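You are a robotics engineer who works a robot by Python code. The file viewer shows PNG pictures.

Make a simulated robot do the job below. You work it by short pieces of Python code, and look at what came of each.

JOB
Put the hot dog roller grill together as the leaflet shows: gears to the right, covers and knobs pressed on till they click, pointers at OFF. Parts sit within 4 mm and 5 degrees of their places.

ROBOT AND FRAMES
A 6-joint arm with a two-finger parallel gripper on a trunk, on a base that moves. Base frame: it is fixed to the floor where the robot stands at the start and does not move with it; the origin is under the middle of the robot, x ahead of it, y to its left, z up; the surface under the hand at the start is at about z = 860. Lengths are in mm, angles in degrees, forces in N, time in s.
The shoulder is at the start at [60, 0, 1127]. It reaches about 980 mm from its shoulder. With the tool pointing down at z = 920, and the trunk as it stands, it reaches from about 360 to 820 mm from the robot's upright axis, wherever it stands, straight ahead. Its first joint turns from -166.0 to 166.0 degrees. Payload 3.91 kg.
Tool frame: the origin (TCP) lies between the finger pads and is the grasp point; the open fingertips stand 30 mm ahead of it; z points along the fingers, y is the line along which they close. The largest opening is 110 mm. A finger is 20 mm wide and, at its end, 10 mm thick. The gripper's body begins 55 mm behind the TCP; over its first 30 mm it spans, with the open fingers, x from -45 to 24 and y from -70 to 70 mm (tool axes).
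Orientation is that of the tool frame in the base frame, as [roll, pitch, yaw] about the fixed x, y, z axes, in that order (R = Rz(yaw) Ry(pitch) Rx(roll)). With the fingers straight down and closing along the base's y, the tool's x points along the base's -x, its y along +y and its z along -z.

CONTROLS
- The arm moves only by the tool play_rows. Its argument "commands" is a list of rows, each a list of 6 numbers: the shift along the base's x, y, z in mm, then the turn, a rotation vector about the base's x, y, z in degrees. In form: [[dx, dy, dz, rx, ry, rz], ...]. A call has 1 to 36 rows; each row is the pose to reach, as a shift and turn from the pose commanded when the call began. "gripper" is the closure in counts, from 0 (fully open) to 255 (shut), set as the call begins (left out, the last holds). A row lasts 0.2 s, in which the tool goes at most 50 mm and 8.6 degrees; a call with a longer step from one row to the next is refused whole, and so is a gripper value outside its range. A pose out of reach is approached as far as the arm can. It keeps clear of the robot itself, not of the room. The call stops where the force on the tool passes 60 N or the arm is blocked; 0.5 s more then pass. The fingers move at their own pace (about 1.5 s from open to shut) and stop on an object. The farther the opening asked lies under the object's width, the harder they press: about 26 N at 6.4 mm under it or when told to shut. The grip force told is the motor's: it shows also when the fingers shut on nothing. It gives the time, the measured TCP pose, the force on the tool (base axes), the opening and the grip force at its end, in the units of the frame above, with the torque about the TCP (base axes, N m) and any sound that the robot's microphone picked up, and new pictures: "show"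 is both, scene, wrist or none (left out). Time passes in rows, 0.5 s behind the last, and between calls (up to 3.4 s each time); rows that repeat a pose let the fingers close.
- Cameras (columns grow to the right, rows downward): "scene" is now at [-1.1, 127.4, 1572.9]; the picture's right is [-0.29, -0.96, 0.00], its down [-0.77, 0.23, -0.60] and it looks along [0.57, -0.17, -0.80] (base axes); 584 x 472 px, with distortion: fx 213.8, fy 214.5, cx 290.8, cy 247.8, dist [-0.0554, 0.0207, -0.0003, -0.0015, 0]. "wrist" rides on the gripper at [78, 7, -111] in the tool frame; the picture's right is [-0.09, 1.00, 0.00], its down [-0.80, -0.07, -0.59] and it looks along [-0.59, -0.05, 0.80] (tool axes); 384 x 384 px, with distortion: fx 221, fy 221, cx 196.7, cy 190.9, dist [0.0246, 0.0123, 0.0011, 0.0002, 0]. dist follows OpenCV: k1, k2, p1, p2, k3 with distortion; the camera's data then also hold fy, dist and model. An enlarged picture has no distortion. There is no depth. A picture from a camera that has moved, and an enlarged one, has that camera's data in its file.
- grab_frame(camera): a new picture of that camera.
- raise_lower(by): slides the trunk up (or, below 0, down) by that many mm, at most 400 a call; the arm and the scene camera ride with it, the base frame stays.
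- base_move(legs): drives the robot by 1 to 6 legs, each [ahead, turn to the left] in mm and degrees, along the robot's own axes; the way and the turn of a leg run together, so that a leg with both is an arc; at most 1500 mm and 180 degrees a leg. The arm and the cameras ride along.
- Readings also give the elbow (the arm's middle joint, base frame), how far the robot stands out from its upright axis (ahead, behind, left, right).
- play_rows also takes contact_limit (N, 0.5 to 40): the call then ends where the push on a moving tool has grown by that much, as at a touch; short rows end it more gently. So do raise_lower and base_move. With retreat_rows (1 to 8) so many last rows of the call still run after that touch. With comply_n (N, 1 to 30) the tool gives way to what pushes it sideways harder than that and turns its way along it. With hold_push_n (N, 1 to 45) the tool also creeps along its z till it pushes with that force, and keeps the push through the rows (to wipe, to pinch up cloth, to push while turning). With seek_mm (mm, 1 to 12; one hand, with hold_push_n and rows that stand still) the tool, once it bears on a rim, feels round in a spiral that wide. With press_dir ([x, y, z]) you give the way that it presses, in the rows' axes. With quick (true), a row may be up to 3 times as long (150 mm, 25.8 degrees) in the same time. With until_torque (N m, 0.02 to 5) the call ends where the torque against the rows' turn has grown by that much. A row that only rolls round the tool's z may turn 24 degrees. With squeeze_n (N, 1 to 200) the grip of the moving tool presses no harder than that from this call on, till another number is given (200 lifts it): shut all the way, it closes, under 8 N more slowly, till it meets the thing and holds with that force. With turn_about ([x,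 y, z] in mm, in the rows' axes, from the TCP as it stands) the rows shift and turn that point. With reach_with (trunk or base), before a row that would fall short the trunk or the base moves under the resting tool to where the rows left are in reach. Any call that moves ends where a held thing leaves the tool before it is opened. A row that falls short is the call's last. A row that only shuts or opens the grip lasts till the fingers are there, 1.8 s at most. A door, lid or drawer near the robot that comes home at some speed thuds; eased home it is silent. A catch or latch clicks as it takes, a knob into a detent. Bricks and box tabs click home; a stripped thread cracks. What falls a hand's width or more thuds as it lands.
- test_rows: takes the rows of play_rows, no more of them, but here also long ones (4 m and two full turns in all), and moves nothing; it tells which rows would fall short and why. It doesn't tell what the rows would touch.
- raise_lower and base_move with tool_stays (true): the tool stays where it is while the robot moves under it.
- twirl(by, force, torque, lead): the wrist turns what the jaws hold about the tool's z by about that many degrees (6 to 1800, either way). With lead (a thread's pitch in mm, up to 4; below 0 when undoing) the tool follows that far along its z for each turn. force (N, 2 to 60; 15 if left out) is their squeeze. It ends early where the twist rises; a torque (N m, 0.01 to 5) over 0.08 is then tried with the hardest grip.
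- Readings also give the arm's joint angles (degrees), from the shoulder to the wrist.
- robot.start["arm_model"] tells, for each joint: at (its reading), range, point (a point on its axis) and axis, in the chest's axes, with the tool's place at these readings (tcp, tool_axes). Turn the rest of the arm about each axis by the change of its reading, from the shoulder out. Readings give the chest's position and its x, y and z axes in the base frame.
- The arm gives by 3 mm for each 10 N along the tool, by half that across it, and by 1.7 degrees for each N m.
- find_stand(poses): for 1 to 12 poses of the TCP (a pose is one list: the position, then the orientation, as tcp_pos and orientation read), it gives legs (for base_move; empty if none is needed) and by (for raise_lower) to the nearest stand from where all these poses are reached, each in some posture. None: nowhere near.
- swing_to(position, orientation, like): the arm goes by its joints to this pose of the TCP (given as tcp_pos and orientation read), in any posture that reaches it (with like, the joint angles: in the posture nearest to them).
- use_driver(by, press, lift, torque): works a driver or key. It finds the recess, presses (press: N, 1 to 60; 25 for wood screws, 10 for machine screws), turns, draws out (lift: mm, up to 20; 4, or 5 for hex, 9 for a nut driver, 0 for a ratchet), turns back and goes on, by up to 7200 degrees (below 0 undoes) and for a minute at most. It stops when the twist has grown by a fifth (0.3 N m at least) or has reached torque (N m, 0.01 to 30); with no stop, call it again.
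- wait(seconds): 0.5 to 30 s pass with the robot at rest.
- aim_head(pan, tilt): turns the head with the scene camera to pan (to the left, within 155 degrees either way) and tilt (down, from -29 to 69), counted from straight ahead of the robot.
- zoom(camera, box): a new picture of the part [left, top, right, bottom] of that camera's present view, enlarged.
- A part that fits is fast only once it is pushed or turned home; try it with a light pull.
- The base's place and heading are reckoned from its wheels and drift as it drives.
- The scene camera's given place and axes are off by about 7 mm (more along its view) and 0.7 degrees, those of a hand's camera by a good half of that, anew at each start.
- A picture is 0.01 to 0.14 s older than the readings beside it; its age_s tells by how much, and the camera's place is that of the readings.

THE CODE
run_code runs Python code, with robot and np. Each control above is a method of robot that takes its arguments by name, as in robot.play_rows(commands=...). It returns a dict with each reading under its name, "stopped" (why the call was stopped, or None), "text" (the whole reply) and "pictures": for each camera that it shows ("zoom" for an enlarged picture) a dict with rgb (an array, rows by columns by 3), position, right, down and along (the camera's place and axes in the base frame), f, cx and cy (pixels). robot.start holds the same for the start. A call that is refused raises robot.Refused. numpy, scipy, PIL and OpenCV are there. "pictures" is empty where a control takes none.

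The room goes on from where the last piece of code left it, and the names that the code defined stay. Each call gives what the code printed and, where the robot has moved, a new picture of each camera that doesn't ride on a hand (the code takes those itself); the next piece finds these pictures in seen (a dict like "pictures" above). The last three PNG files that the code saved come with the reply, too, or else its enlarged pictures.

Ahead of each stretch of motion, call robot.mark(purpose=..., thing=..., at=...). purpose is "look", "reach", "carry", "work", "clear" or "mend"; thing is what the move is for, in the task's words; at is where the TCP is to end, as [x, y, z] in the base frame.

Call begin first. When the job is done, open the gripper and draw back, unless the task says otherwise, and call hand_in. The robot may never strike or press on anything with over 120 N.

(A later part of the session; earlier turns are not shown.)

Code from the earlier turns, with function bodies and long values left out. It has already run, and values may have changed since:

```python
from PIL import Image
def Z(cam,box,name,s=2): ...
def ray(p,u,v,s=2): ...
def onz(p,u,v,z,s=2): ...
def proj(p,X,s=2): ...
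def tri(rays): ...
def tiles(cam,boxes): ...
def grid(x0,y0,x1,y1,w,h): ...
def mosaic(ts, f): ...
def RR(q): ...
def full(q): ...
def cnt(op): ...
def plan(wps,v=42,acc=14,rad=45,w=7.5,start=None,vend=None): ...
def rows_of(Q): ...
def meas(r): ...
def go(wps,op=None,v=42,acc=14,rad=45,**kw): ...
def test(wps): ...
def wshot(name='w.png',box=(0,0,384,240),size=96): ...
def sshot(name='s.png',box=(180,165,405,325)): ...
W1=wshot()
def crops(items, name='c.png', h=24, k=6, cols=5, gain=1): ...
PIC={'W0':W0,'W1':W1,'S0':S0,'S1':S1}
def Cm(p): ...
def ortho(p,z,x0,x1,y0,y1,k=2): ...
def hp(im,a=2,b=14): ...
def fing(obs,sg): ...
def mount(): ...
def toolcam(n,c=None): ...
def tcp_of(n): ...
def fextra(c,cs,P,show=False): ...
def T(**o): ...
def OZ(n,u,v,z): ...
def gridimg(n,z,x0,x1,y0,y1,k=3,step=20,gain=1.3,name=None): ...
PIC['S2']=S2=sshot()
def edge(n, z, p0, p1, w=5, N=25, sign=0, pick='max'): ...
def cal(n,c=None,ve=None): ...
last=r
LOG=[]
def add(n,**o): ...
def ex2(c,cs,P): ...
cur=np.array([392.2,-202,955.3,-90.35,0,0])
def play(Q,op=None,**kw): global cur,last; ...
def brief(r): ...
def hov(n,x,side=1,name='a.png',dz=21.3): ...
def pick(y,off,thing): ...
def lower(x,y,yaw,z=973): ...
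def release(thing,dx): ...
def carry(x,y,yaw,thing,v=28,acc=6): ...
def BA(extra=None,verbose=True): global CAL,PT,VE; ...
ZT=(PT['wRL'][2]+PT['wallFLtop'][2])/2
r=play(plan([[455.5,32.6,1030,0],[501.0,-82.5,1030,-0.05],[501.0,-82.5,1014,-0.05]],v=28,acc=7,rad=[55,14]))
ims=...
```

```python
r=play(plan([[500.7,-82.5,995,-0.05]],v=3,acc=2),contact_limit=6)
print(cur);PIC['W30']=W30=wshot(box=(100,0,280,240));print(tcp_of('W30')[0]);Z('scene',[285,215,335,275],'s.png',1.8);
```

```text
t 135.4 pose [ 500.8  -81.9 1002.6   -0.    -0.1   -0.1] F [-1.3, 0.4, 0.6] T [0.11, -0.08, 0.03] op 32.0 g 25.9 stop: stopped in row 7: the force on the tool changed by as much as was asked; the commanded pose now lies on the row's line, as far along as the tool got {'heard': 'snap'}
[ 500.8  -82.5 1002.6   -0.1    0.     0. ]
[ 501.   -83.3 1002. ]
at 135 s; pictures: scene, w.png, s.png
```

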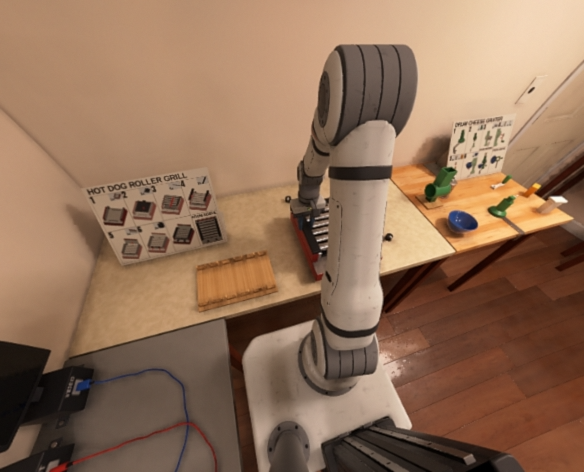

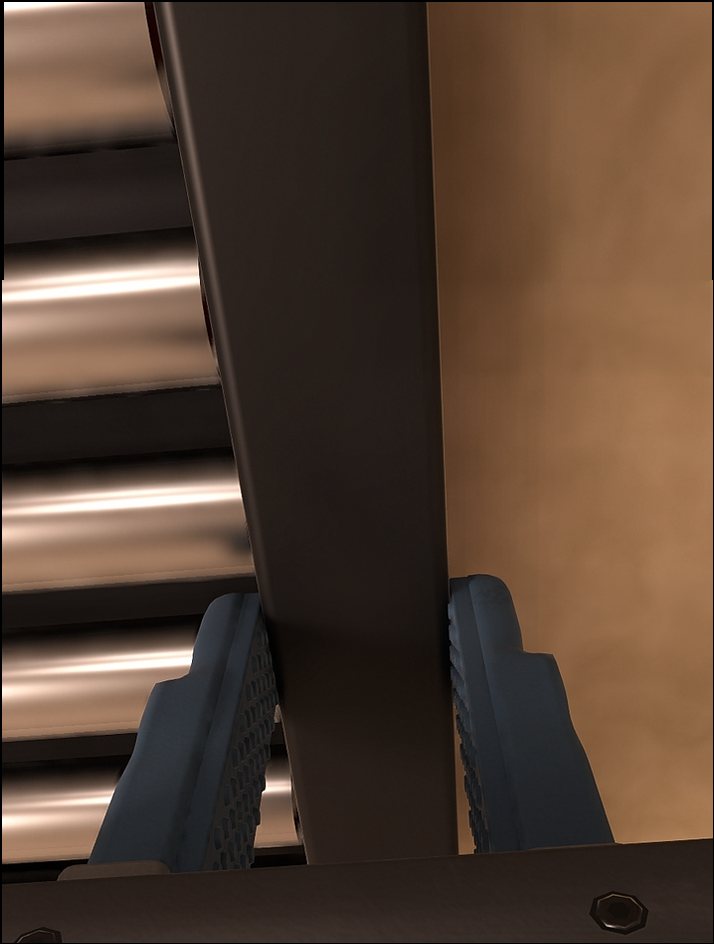

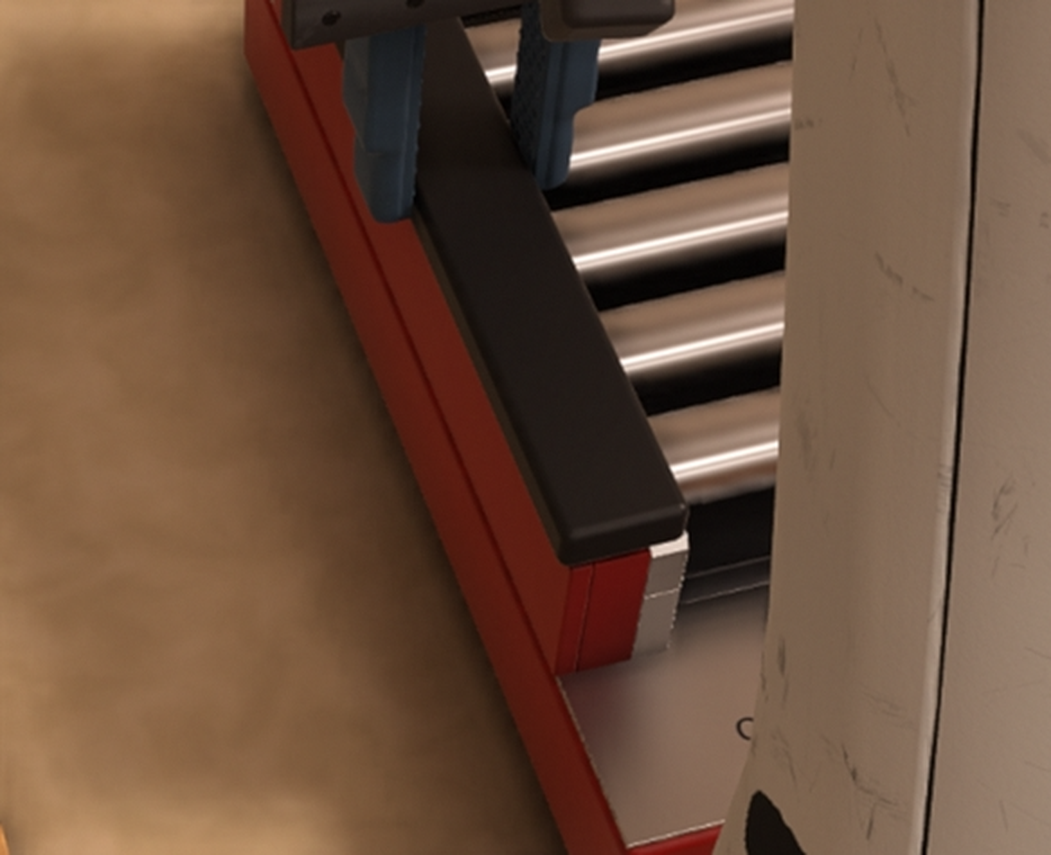

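```python
print(last['text'])
PIC['S30']=S30=sshot(None,box=(260,150,405,295))
ims=[gridimg('S30',z,360,480,-115,-55,8,step=5,gain=1.8) for z in (ZT,878+102)]+[gridimg('S26',ZT,360,480,-115,-55,8,step=5,gain=1.8)]
Image.fromarray(np.hstack(ims)).save('a.png')
for n in ('W29','W30'):
    t=tcp_of(n)[0];z=t[2]-22
    a=edge(n,z,(t[0]-75,t[1]-16),(t[0]-15,t[1]-16),w=2,sign=-1);b=edge(n,z,(t[0]-75,t[1]+16),(t[0]-15,t[1]+16),w=2,sign=1);print(a[0]-t[:2],a[1]-t[:2],b[0]-t[:2],b[1]-t[:2])
```

```text
clock: 135.4
tcp_pos: [500.8, -81.9, 1002.6]
orientation: [-179.9, 0.1, -180.0]
ft_force: [-1.3, 0.4, 0.6]
torque: [0.11, -0.08, 0.03]
opening: 32.0
grasp_force: 25.9
joint angles: [10.6, 23.5, 0.0, 119.1, 0.0, 37.4, -10.6]
elbow: [251.6, -37.9, 1475.7]
joints allow a turn about the tool's z of: [180.0, -160.0]
trunk travel left (down, up): [-552.0, 58.0]
robot x, y, heading: [-0.8, 1.8, 0.1]
stands out: [554.0, 260.0, 263.0, 263.0]
chest position: [0.5, -0.1, 1127.4]
chest axes: [[1.0, 0.0, 0.0], [0.0, 1.0, 0.0], [0.0, 0.0, 1.0]]
head pan, tilt: [-16.8, 53.3]
heard: snap
stopped in row 7: the force on the tool changed by as much as was asked; the commanded pose now lies on the row's line, as far along as the tool got
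[-75.  -16.1] [-15. -16.] [-75.   16.2] [-15.   16.1]
[-75.  -15.8] [-15.  -15.9] [-75.   16.2] [-15.   16.2]
at 135 s; pictures: a.png
```

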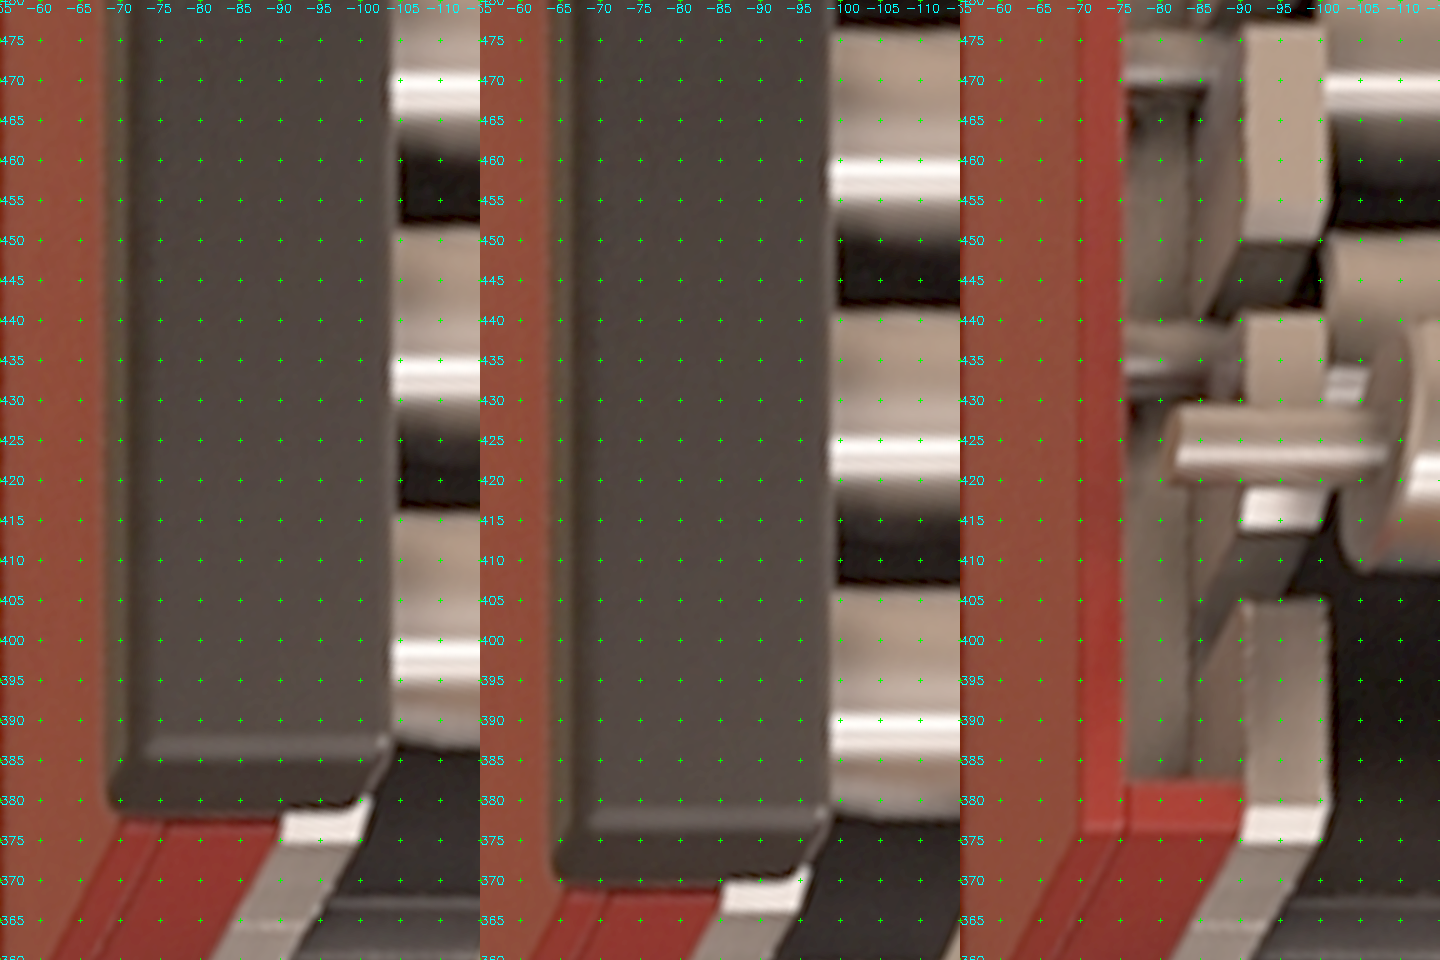

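```python
robot.mark(purpose='work',thing='first cover (press home)',at=[500.8,-82.5,1000])
r=play(plan([[500.8,-82.5,993,-0.05]],v=1.5,acc=1.5),contact_limit=16);print(cur)
PIC['W31']=W31=wshot(None,box=(100,0,280,240));print(tcp_of('W31')[0])
PIC['S31']=S31=sshot(None,box=(260,150,405,295))
ims=[gridimg(n,ZT,360,420,-115,-55,8,step=5,gain=1.8) for n in ('S30','S31')]
Image.fromarray(np.hstack(ims)).save('a.png')
for n in ('W31',):
    t=tcp_of(n)[0];z=t[2]-22
    a=edge(n,z,(t[0]-75,t[1]-16),(t[0]-15,t[1]-16),w=2,sign=-1);b=edge(n,z,(t[0]-75,t[1]+16),(t[0]-15,t[1]+16),w=2,sign=1);print(a[0]-t[:2],a[1]-t[:2],b[0]-t[:2],b[1]-t[:2])
```

```text
t 137.3 pose [ 500.8  -81.9 1002.6   -0.    -0.1   -0.1] F [-3.3, 0.3, 1.1] T [0.11, -0.02, 0.01] op 32.0 g 26.1 stop: stopped in row 7: the force on the tool changed by as much as was asked; the commanded pose now lies on the row's line, as far along as the tool got {}
[ 500.8  -82.5 1002.6   -0.1    0.     0. ]
[ 501.1  -83.3 1002.1]
[-75.  -15.8] [-15.  -15.9] [-75.   16.2] [-15.   16.2]
at 137 s; pictures: scene, a.png
```

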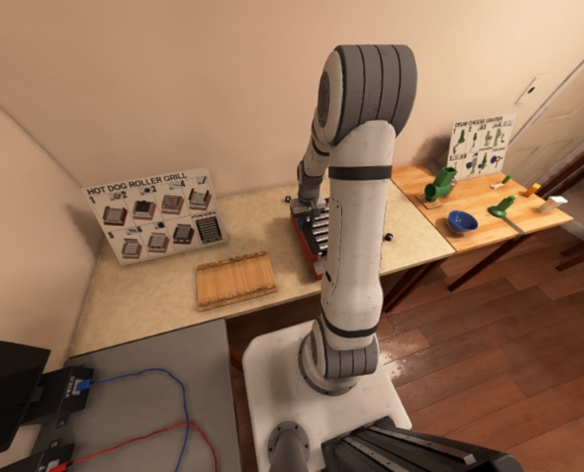

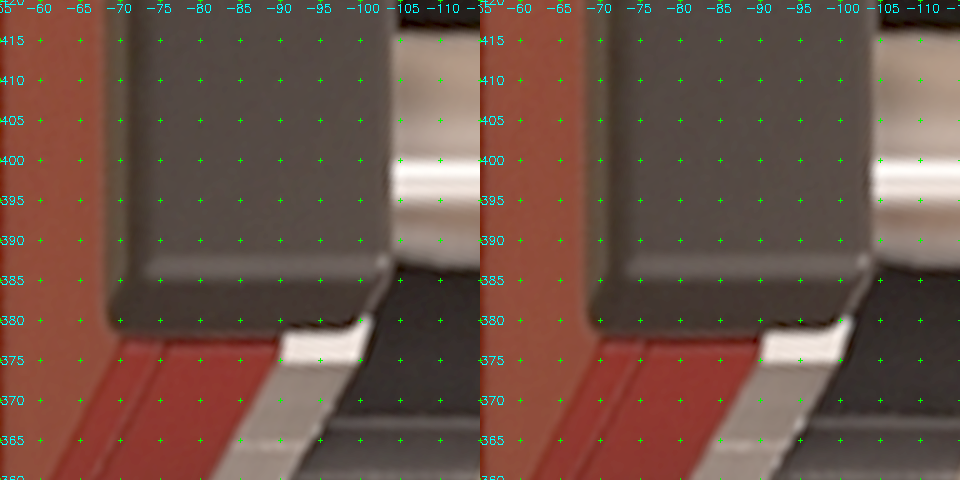

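```python
robot.mark(purpose='work',thing='first cover (light pull)',at=[500.8,-82.5,1003])
q=cur+[0,0,2,0,0,0];z0=cur[2]
r=play([cur+[0,0,1,0,0,0],q,q,q])
```

```text
t 138.2 pose [ 500.8  -81.9 1002.6   -0.    -0.1   -0.1] F [-0.8, 0.0, -6.1] T [0.1, -0.05, -0.02] op 32.0 g 26.1 stop: None {'mean force': [-1.57, -0.35, -5.51]}
at 138 s; pictures: scene
```

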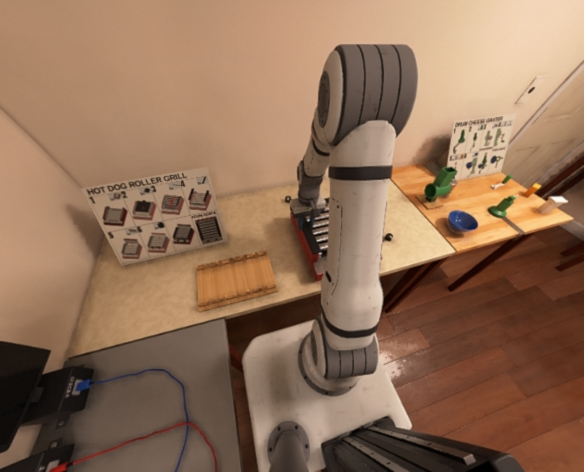

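```python
crops([(S2,1087,132,'far'),(S2,1236,320,'near'),(W1,50,890,'W1'),(S2,1190,400,'bot'),(S2,1168,372,'stand'),(S2,1270,443,'knob')],'a.png',h=48,k=5,cols=3,gain=1.3)
for z in (970,980,990,1000):
    print(z,OZ('S2',1080,125,z),OZ('S2',1093,122,z),OZ('S2',1233,318,z),OZ('S2',1247,315,z),'|',OZ('W1',3,832,z),OZ('W1',92,940,z))
```

```text
970 [ 687.8 -400.4  970. ] [ 688.5 -411.7  970. ] [ 473.3 -402.4  970. ] [ 473.3 -412.9  970. ] | [ 570.5 -390.   970. ] [ 640.9 -388.4  970. ]
980 [ 676.2 -391.6  980. ] [ 676.9 -402.7  980. ] [ 465.3 -393.6  980. ] [ 465.2 -403.9  980. ] | [ 562.6 -378.1  980. ] [ 630.6 -376.6  980. ]
990 [ 664.6 -382.8  990. ] [ 665.2 -393.7  990. ] [ 457.3 -384.7  990. ] [ 457.2 -394.8  990. ] | [ 554.7 -366.3  990. ] [ 620.3 -364.7  990. ]
1000 [ 653. -374. 1000.] [ 653.6 -384.7 1000. ] [ 449.3 -375.9 1000. ] [ 449.2 -385.8 1000. ] | [ 546.8 -354.4 1000. ] [ 610.  -352.9 1000. ]
at 138 s; pictures: a.png
```

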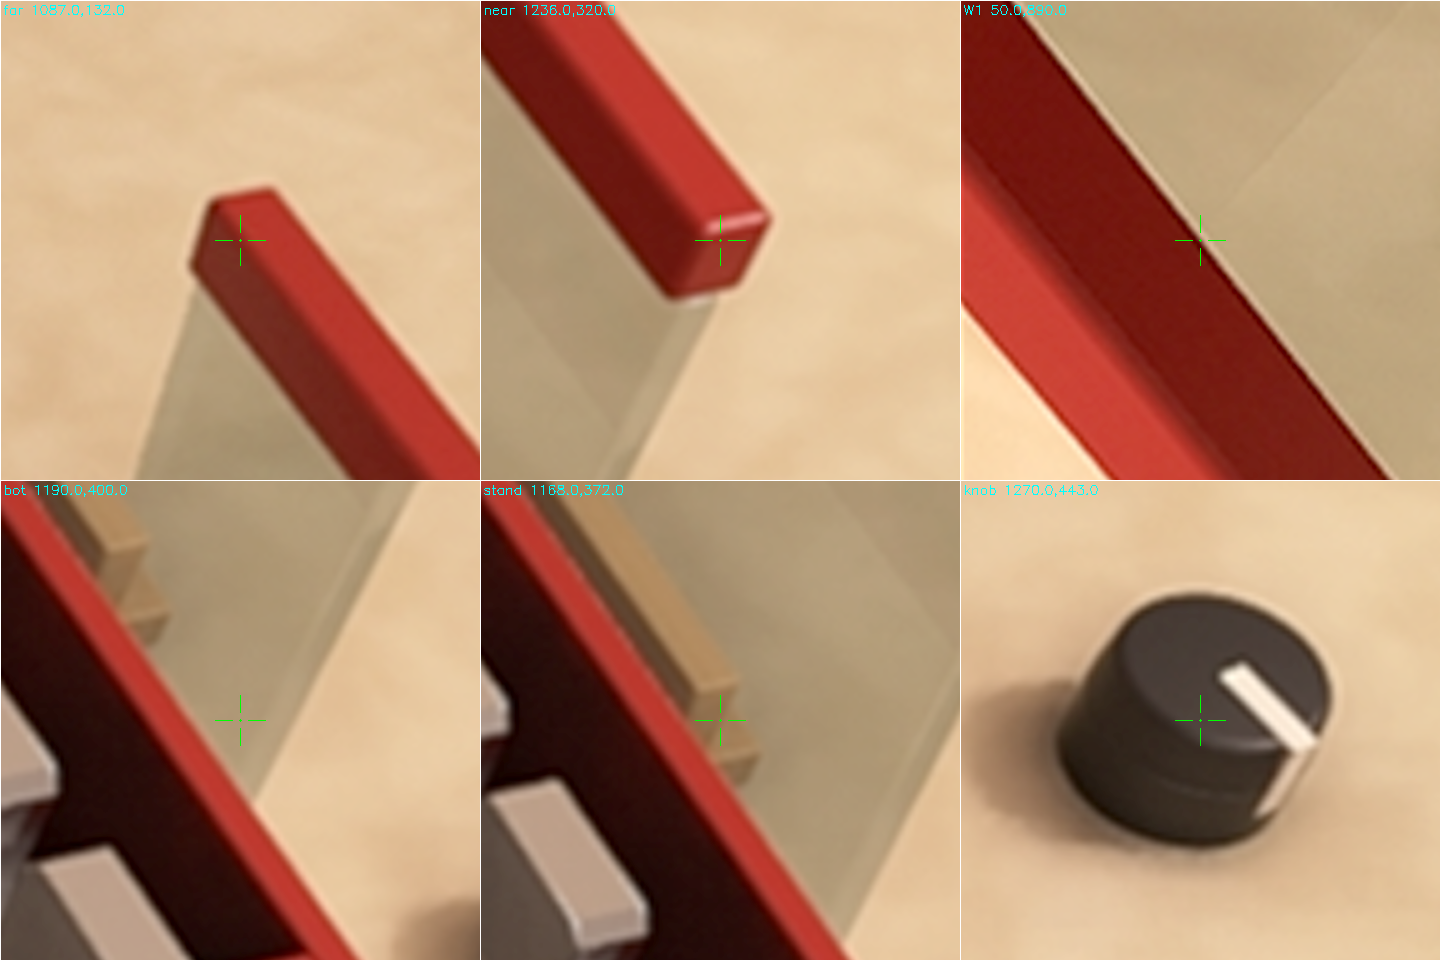

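```python
robot.mark(purpose='clear',thing='first cover',at=[500.8,-82.5,1030])
r=play([cur],op=46)
robot.mark(purpose='reach',thing='second cover',at=[717.4,-229.8,900.5])
r=play(plan([[cur[0],cur[1],1045,0],[715.5,-192,1030,-86.5],[715.5,-195,1000,-86.5]],rad=[25,25],acc=11))
PIC['W32']=W32=wshot();print(tcp_of('W32')[0])
```

```text
t 139.8 pose [ 501.1  -81.8 1002.4   -0.    -0.1   -0.1] F [0.6, -0.3, 0.4] T [0.01, 0.02, -0.01] op 45.8 g 0.0 stop: None {'mean force': [-0.51, 0.02, -0.72]}
t 143.8 pose [ 716.8 -196.4  998.8  -86.8   -0.     0.2] F [0.7, -0.1, 1.2] T [0.01, 0.0, -0.01] op 45.8 g 0.0 stop: None {}
[ 716.4 -194.9  998.4]
at 144 s; pictures: scene, w.png
```

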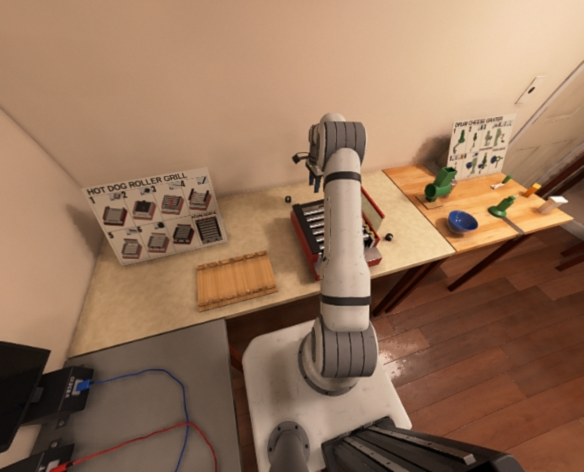

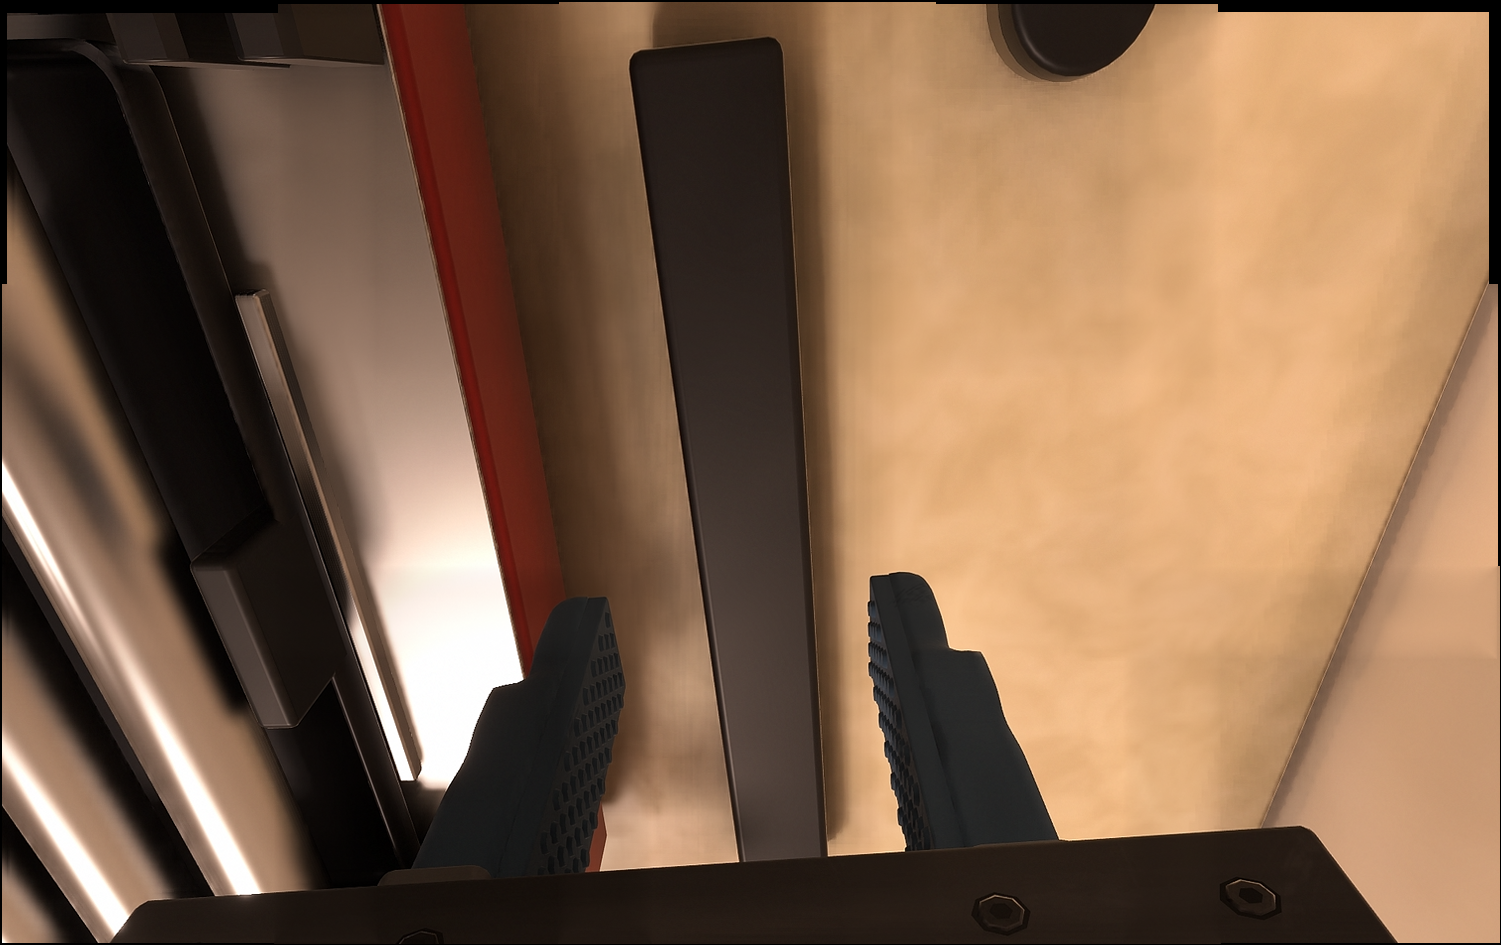

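```python
z=878
a=edge('W32',z,(694.5,-120),(707,-320),w=3,sign=-1);b=edge('W32',z,(726.5,-120),(739,-320),w=3,sign=1);e=edge('W32',z,(700,-106),(720,-105),w=3,sign=1)
print(a,b,e)
ang=np.radians((a[2]+b[2])/2);d=np.array([np.cos(ang),np.sin(ang)]);m=(a[0]+b[0])/2
end=m+d*(((e[0]+e[1])/2-m)@d);C2=end+124.5*d;print(end,C2,np.degrees(ang),LOG[-1])
```

```text
(array([ 695., -120.]), array([ 707.3, -320. ]), -86.47, 0.03) (array([ 727.5, -119.9]), array([ 739.6, -320. ]), -86.53, 0.03) (array([ 700., -106.]), array([ 720., -105.]), 2.86, 0.1)
[ 710.4 -105.5] [ 718.  -229.7] -86.5 [ 1.3 -1.4 -1.2 -0.3 -0.   0.2]
at 144 s; pictures: none, as the robot has not moved
```

```python
r=play(plan([[717.3,-229.3,925,-86.5],[717.3,-229.3,901.3,-86.5]],v=30,acc=10,rad=15))
assert np.linalg.norm(r['ft_force'])<4
r=play([cur],op=0)
assert 30<r['opening']<33.5
PIC['W33']=W33=wshot('w0.png');print(tcp_of('W33')[0])
robot.mark(purpose='carry',thing='second cover',at=[500.8,-320.9,1002])
r=play(plan([[717.3,-229.3,1045,-86.5],[500.8,-320.7,1040,-0.05],[500.8,-320.7,1016,-0.05]],v=28,acc=7,rad=[22,18]))
PIC['W34']=W34=wshot();print(tcp_of('W34')[0]);PIC['S34']=S34=sshot(box=(260,150,405,295))
```

```text
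t 145.8 pose [ 718.5 -229.6  900.5  -86.7   -0.     0.2] F [0.7, 0.3, 0.3] T [-0.01, 0.0, 0.01] op 45.8 g 0.1 stop: None {}
t 146.7 pose [ 718.  -229.4  900.4  -86.7   -0.     0.2] F [0.0, -0.1, 0.3] T [0.01, 0.02, -0.04] op 31.9 g 26.2 stop: None {'mean force': [-0.14, -0.07, -0.07]}
[ 717.2 -229.8  900.8]
t 151.1 pose [ 501.6 -320.2 1015.8   -0.1   -0.3    0.2] F [0.1, 0.2, -0.8] T [0.03, -0.04, -0.01] op 31.9 g 26.8 stop: None {}
[ 500.1 -321.6 1014.8]
at 151 s; pictures: scene, w0.png, w.png, s.png
```

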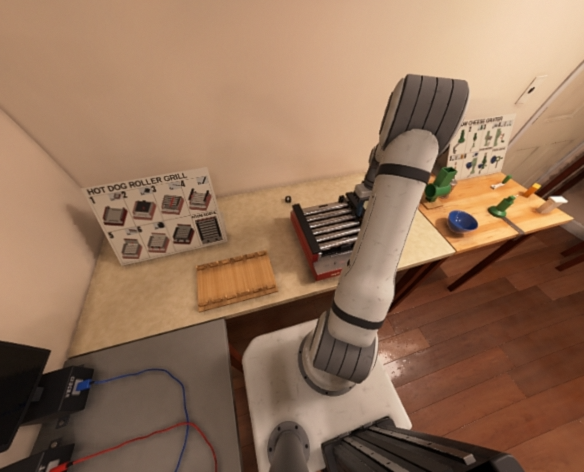

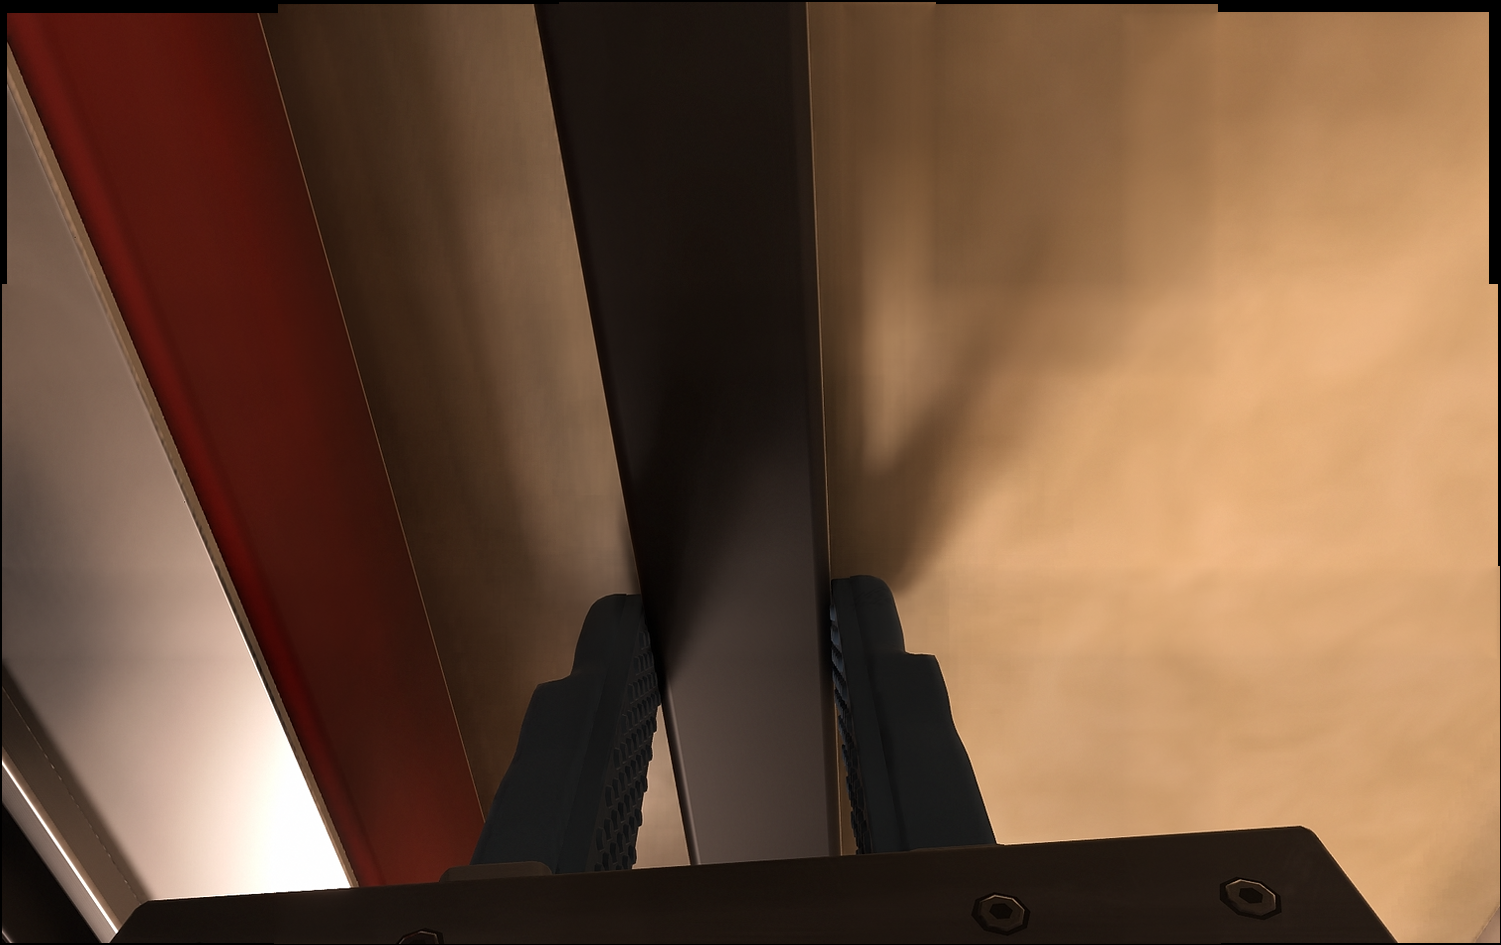

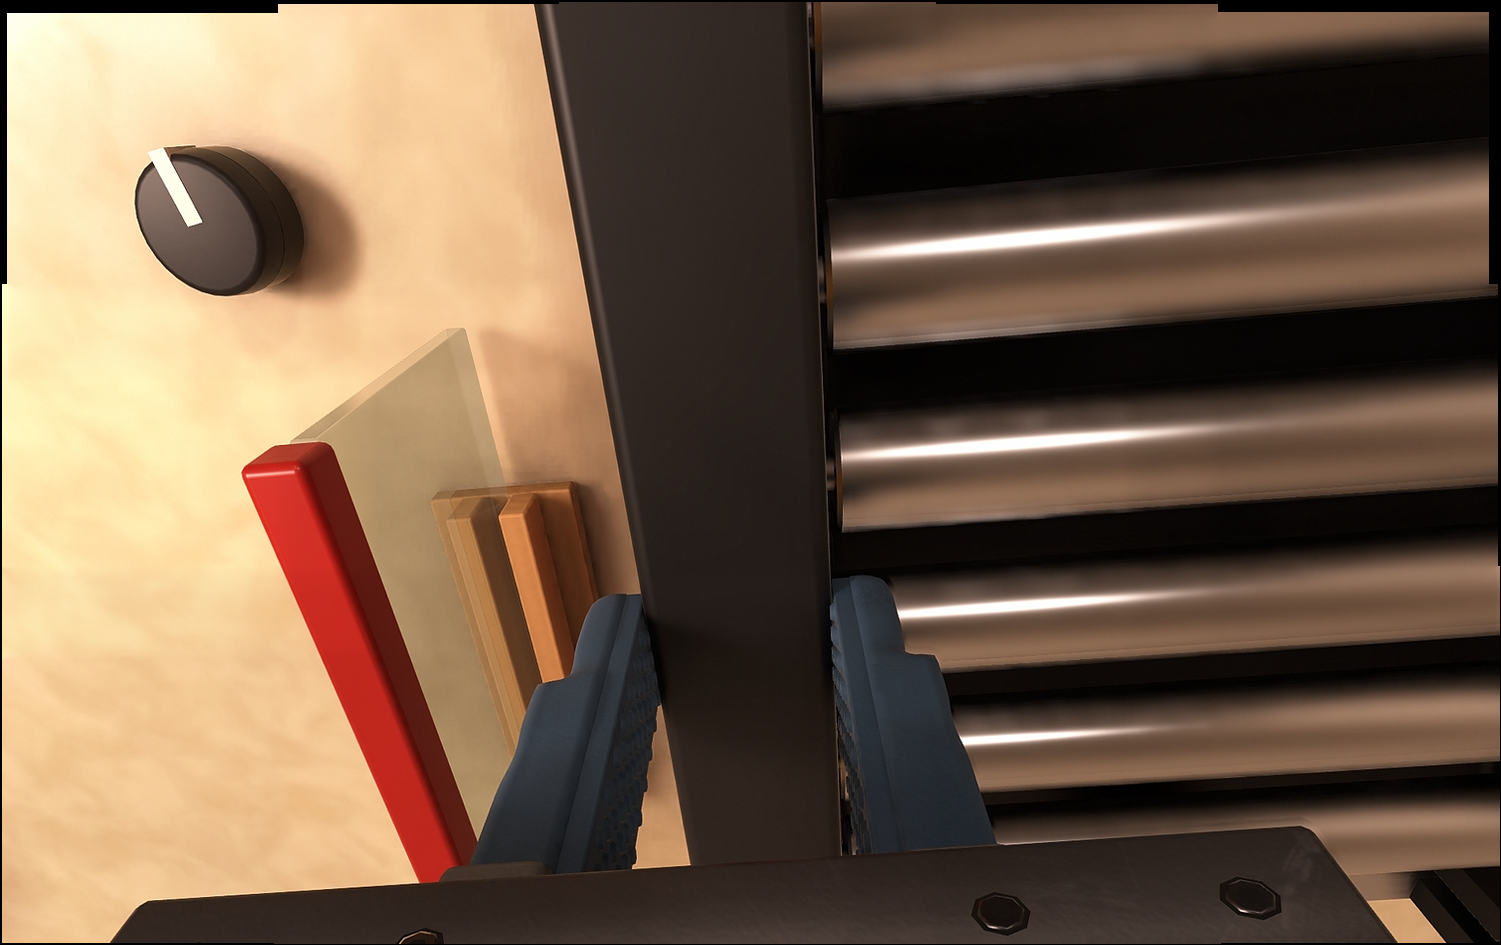

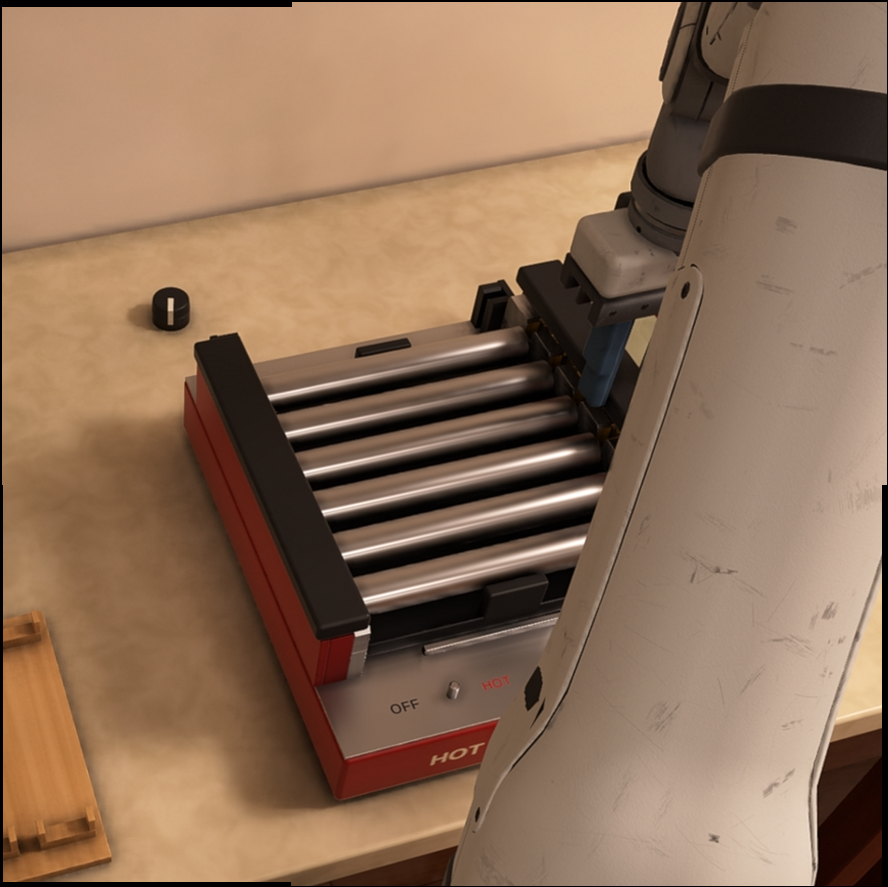

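```python
ims=[gridimg('S34',980,560,645,-110,-55,8,step=5,gain=1.8),gridimg('S34',993,560,645,-350,-295,8,step=5,gain=1.8),gridimg('W34',955,425,510,-325,-270,8,step=5,gain=1.8)]
Image.fromarray(np.hstack(ims)).save('a.png')
n='W34';t=tcp_of(n)[0];z=t[2]-22
a=edge(n,z,(t[0]-75,t[1]-16),(t[0]-15,t[1]-16),w=2,sign=-1);print(a)
for x in (447,483,519): print(edge('W34',952.5,(x+12.5,-200),(x+12.5,-275),w=3,sign=-1))
crops([(W34,272,472,'g'),(W34,195,224,'k2c'),(W34,156,151,'k2t'),(W34,455,331,'gb')],'b.png',h=40,k=4,cols=4)
```

```text
(array([ 425.1, -337.9]), array([ 485.1, -337.8]), 0.14, 0.02)
(array([ 459.8, -200. ]), array([ 459.5, -275. ]), -90.21, 0.03)
(array([ 495.4, -200. ]), array([ 495.8, -275. ]), -89.72, 0.13)
(array([ 532.4, -200. ]), array([ 532.4, -275. ]), -90.06, 0.03)
at 151 s; pictures: a.png, b.png
```

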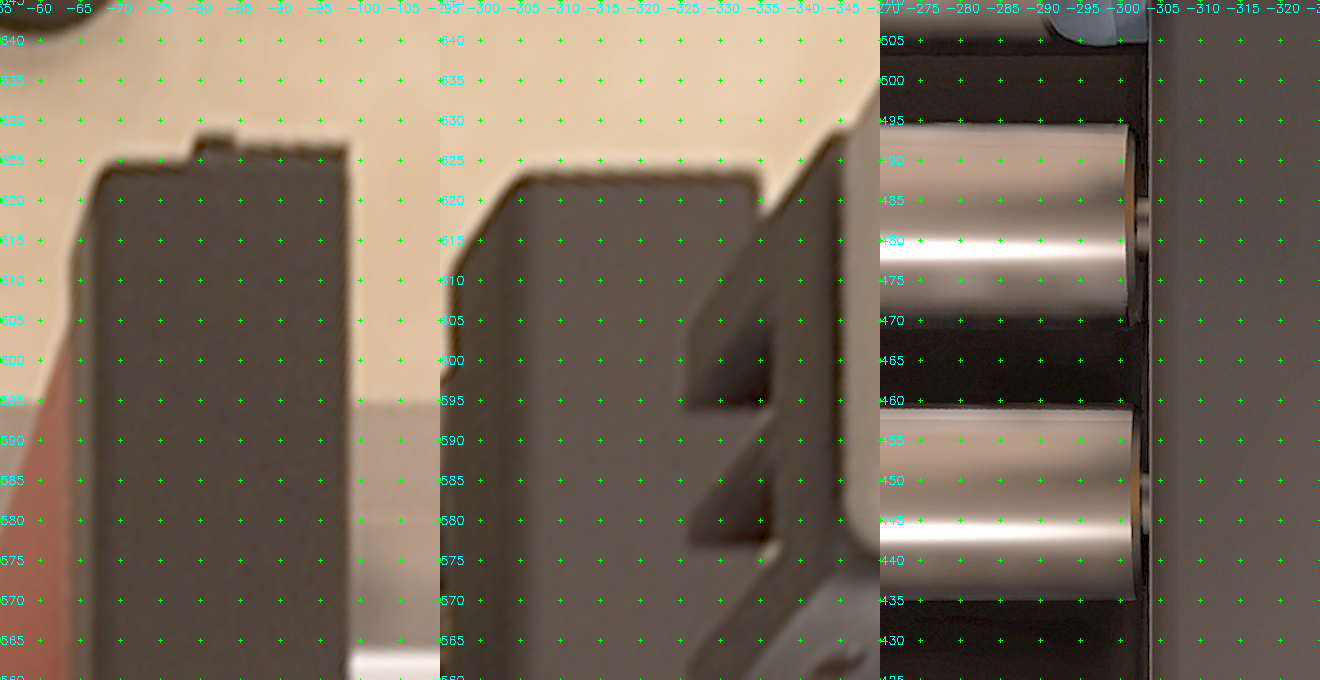

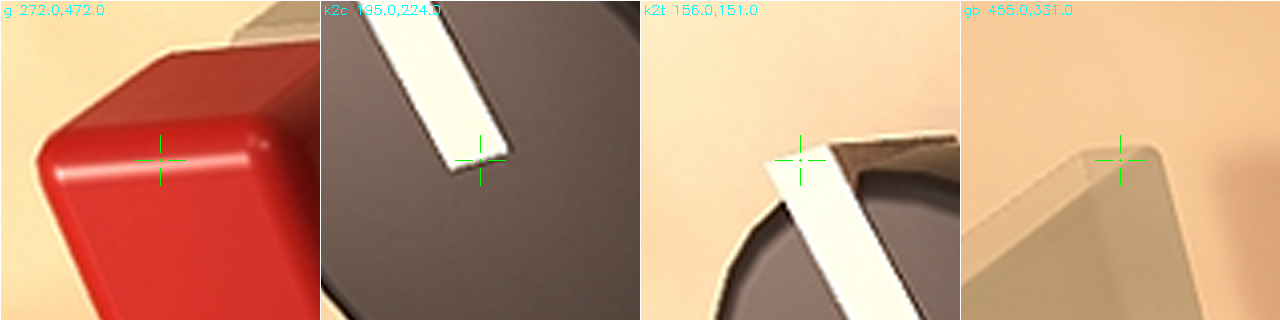

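```python
robot.mark(purpose='work',thing='second cover (press home)',at=[501.2,-321.2,1002])
r=play(plan([[501.2,-321.2,1012,-0.1],[501.2,-321.2,994,-0.1]],v=2.5,acc=2,rad=3),contact_limit=14);print(cur)
PIC['W35']=W35=wshot();print(tcp_of('W35')[0]);PIC['S35']=S35=sshot(box=(260,150,405,295))
```

```text
t 153.8 pose [ 499.5 -321.  1003.    -0.2   -0.2    0.1] F [-2.1, 1.1, 0.5] T [-0.02, -0.02, -0.02] op 31.9 g 26.0 stop: stopped in row 11: the force on the tool changed by as much as was asked; the commanded pose now lies on the row's line, as far along as the tool got {'heard': 'snap'}
[ 501.2 -321.2 1003.    -0.1    0.     0. ]
[ 501.4 -322.6 1002.5]
at 154 s; pictures: scene, w.png, s.png
```

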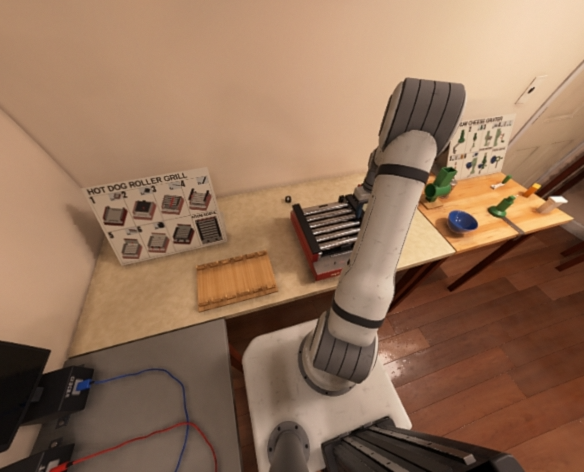

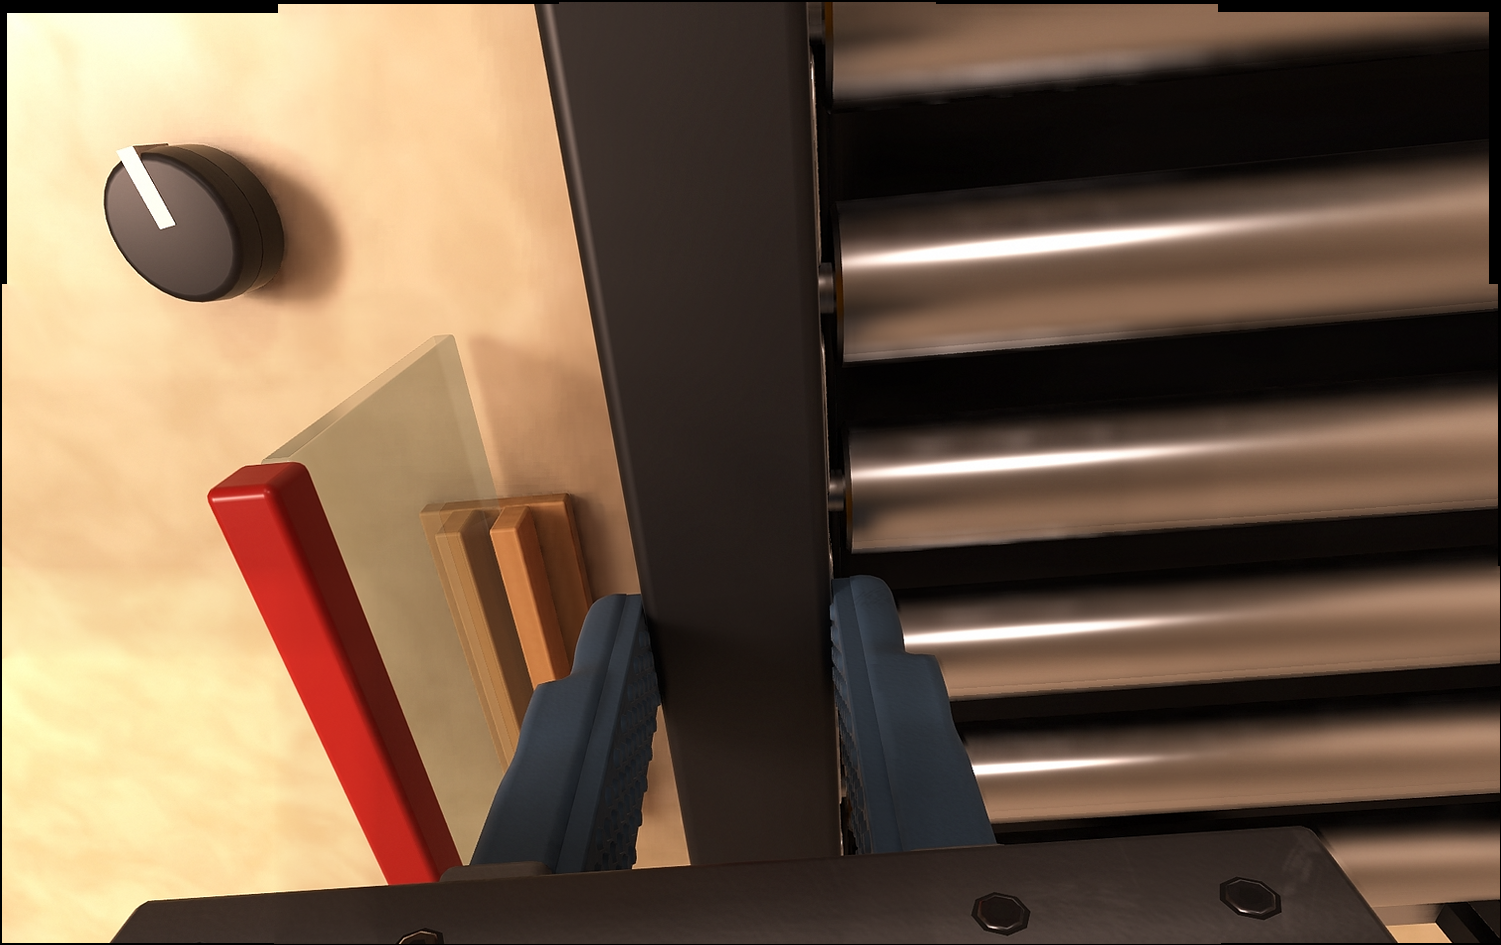

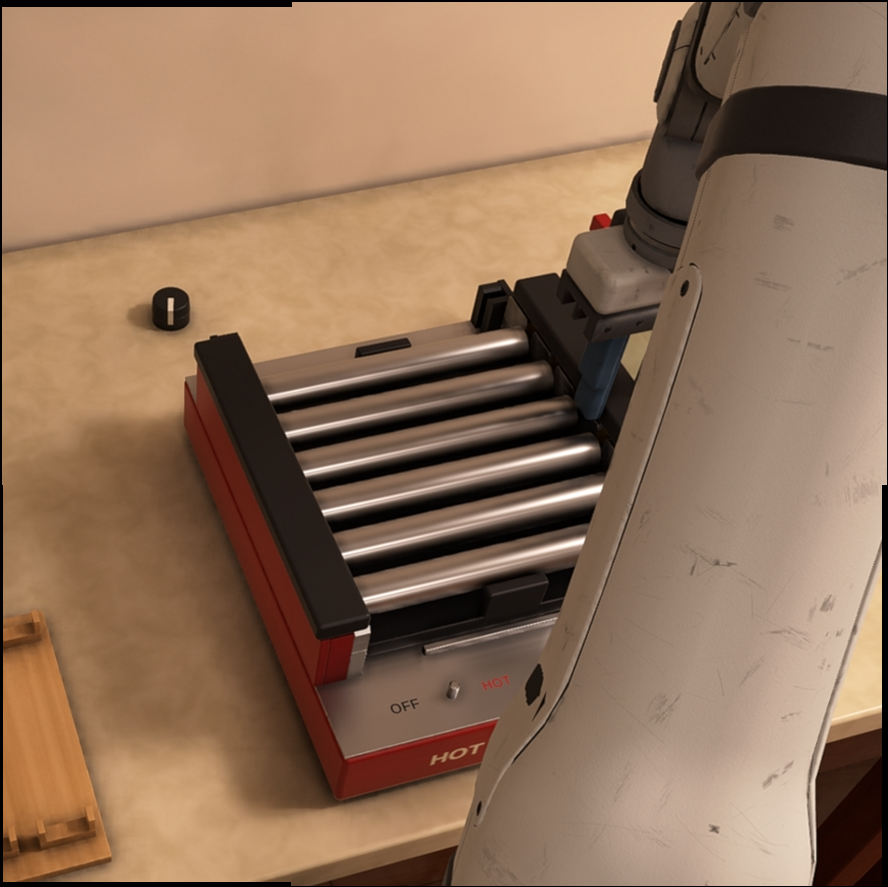

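```python
robot.mark(purpose='work',thing='second cover (light pull)',at=[501.2,-321.2,1003])
q=cur+[0,0,2,0,0,0];r=play([cur+[0,0,1,0,0,0],q,q])
print('guard near top',T(W34=(271,474),W35=(240,495),S2=(1239,316.5)))
print('knob2 c',T(W34=(195,224.3),W35=(167,227),S2=(1276,429)),'tip',T(W34=(155,149.5),W35=(124,148),S2=(1291,445)))
for z in (972,974,976):
    print(z,OZ('W34',271,473,z),OZ('W35',240,494,z),OZ('S2',1239,317,z),OZ('S2',1087.5,122.5,z),edge('W34',z-1,(480,-411),(570,-410),w=4,sign=-1))
print('pane foot',[OZ('W34',455,329,z) for z in (862,866,870)])
ims=[gridimg(n,958,620,665,-120,-75,10,step=5,gain=2.2) for n in ['W2','W4','W7']];ims2=[gridimg(n,958,620,665,-330,-285,10,step=5,gain=2.2) for n in ['W17','W18','S0']]
Image.fromarray(np.vstack([np.hstack(ims),np.hstack(ims2)])).save('a.png')
```

```text
t 154.5 pose [ 499.5 -321.  1003.    -0.2   -0.2    0.1] F [0.0, -0.1, -4.5] T [-0.05, -0.06, -0.02] op 31.9 g 26.5 stop: None {}
guard near top (array([ 466.2, -399.9,  978.9]), [0.6, 0.2, 0.7])
knob2 c (array([ 434.2, -447.2,  887. ]), [0.6, 0.4, 0.6]) tip (array([ 419.3, -450.1,  885.7]), [0.6, 0.4, 0.5])
972 [ 467.7 -404.3  972. ] [ 468.3 -404.4  972. ] [ 471.5 -405.   972. ] [ 686.7 -405.6  972. ] (array([ 480., -411.]), array([ 570., -410.]), 0.64, 0.3)
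974 [ 467.1 -403.1  974. ] [ 467.7 -403.2  974. ] [ 469.9 -403.2  974. ] [ 684.4 -403.8  974. ] (array([ 480. , -409.2]), array([ 570. , -409.3]), -0.04, 0.03)
976 [ 466.5 -402.   976. ] [ 467.  -401.9  976. ] [ 468.3 -401.4  976. ] [ 682.1 -402.   976. ] (array([ 480., -408.]), array([ 570., -408.]), -0.02, 0.03)
pane foot [array([ 465.1, -401. ,  862. ]), array([ 464.4, -399.6,  866. ]), array([ 463.8, -398.3,  870. ])]
at 155 s; pictures: scene, a.png
```

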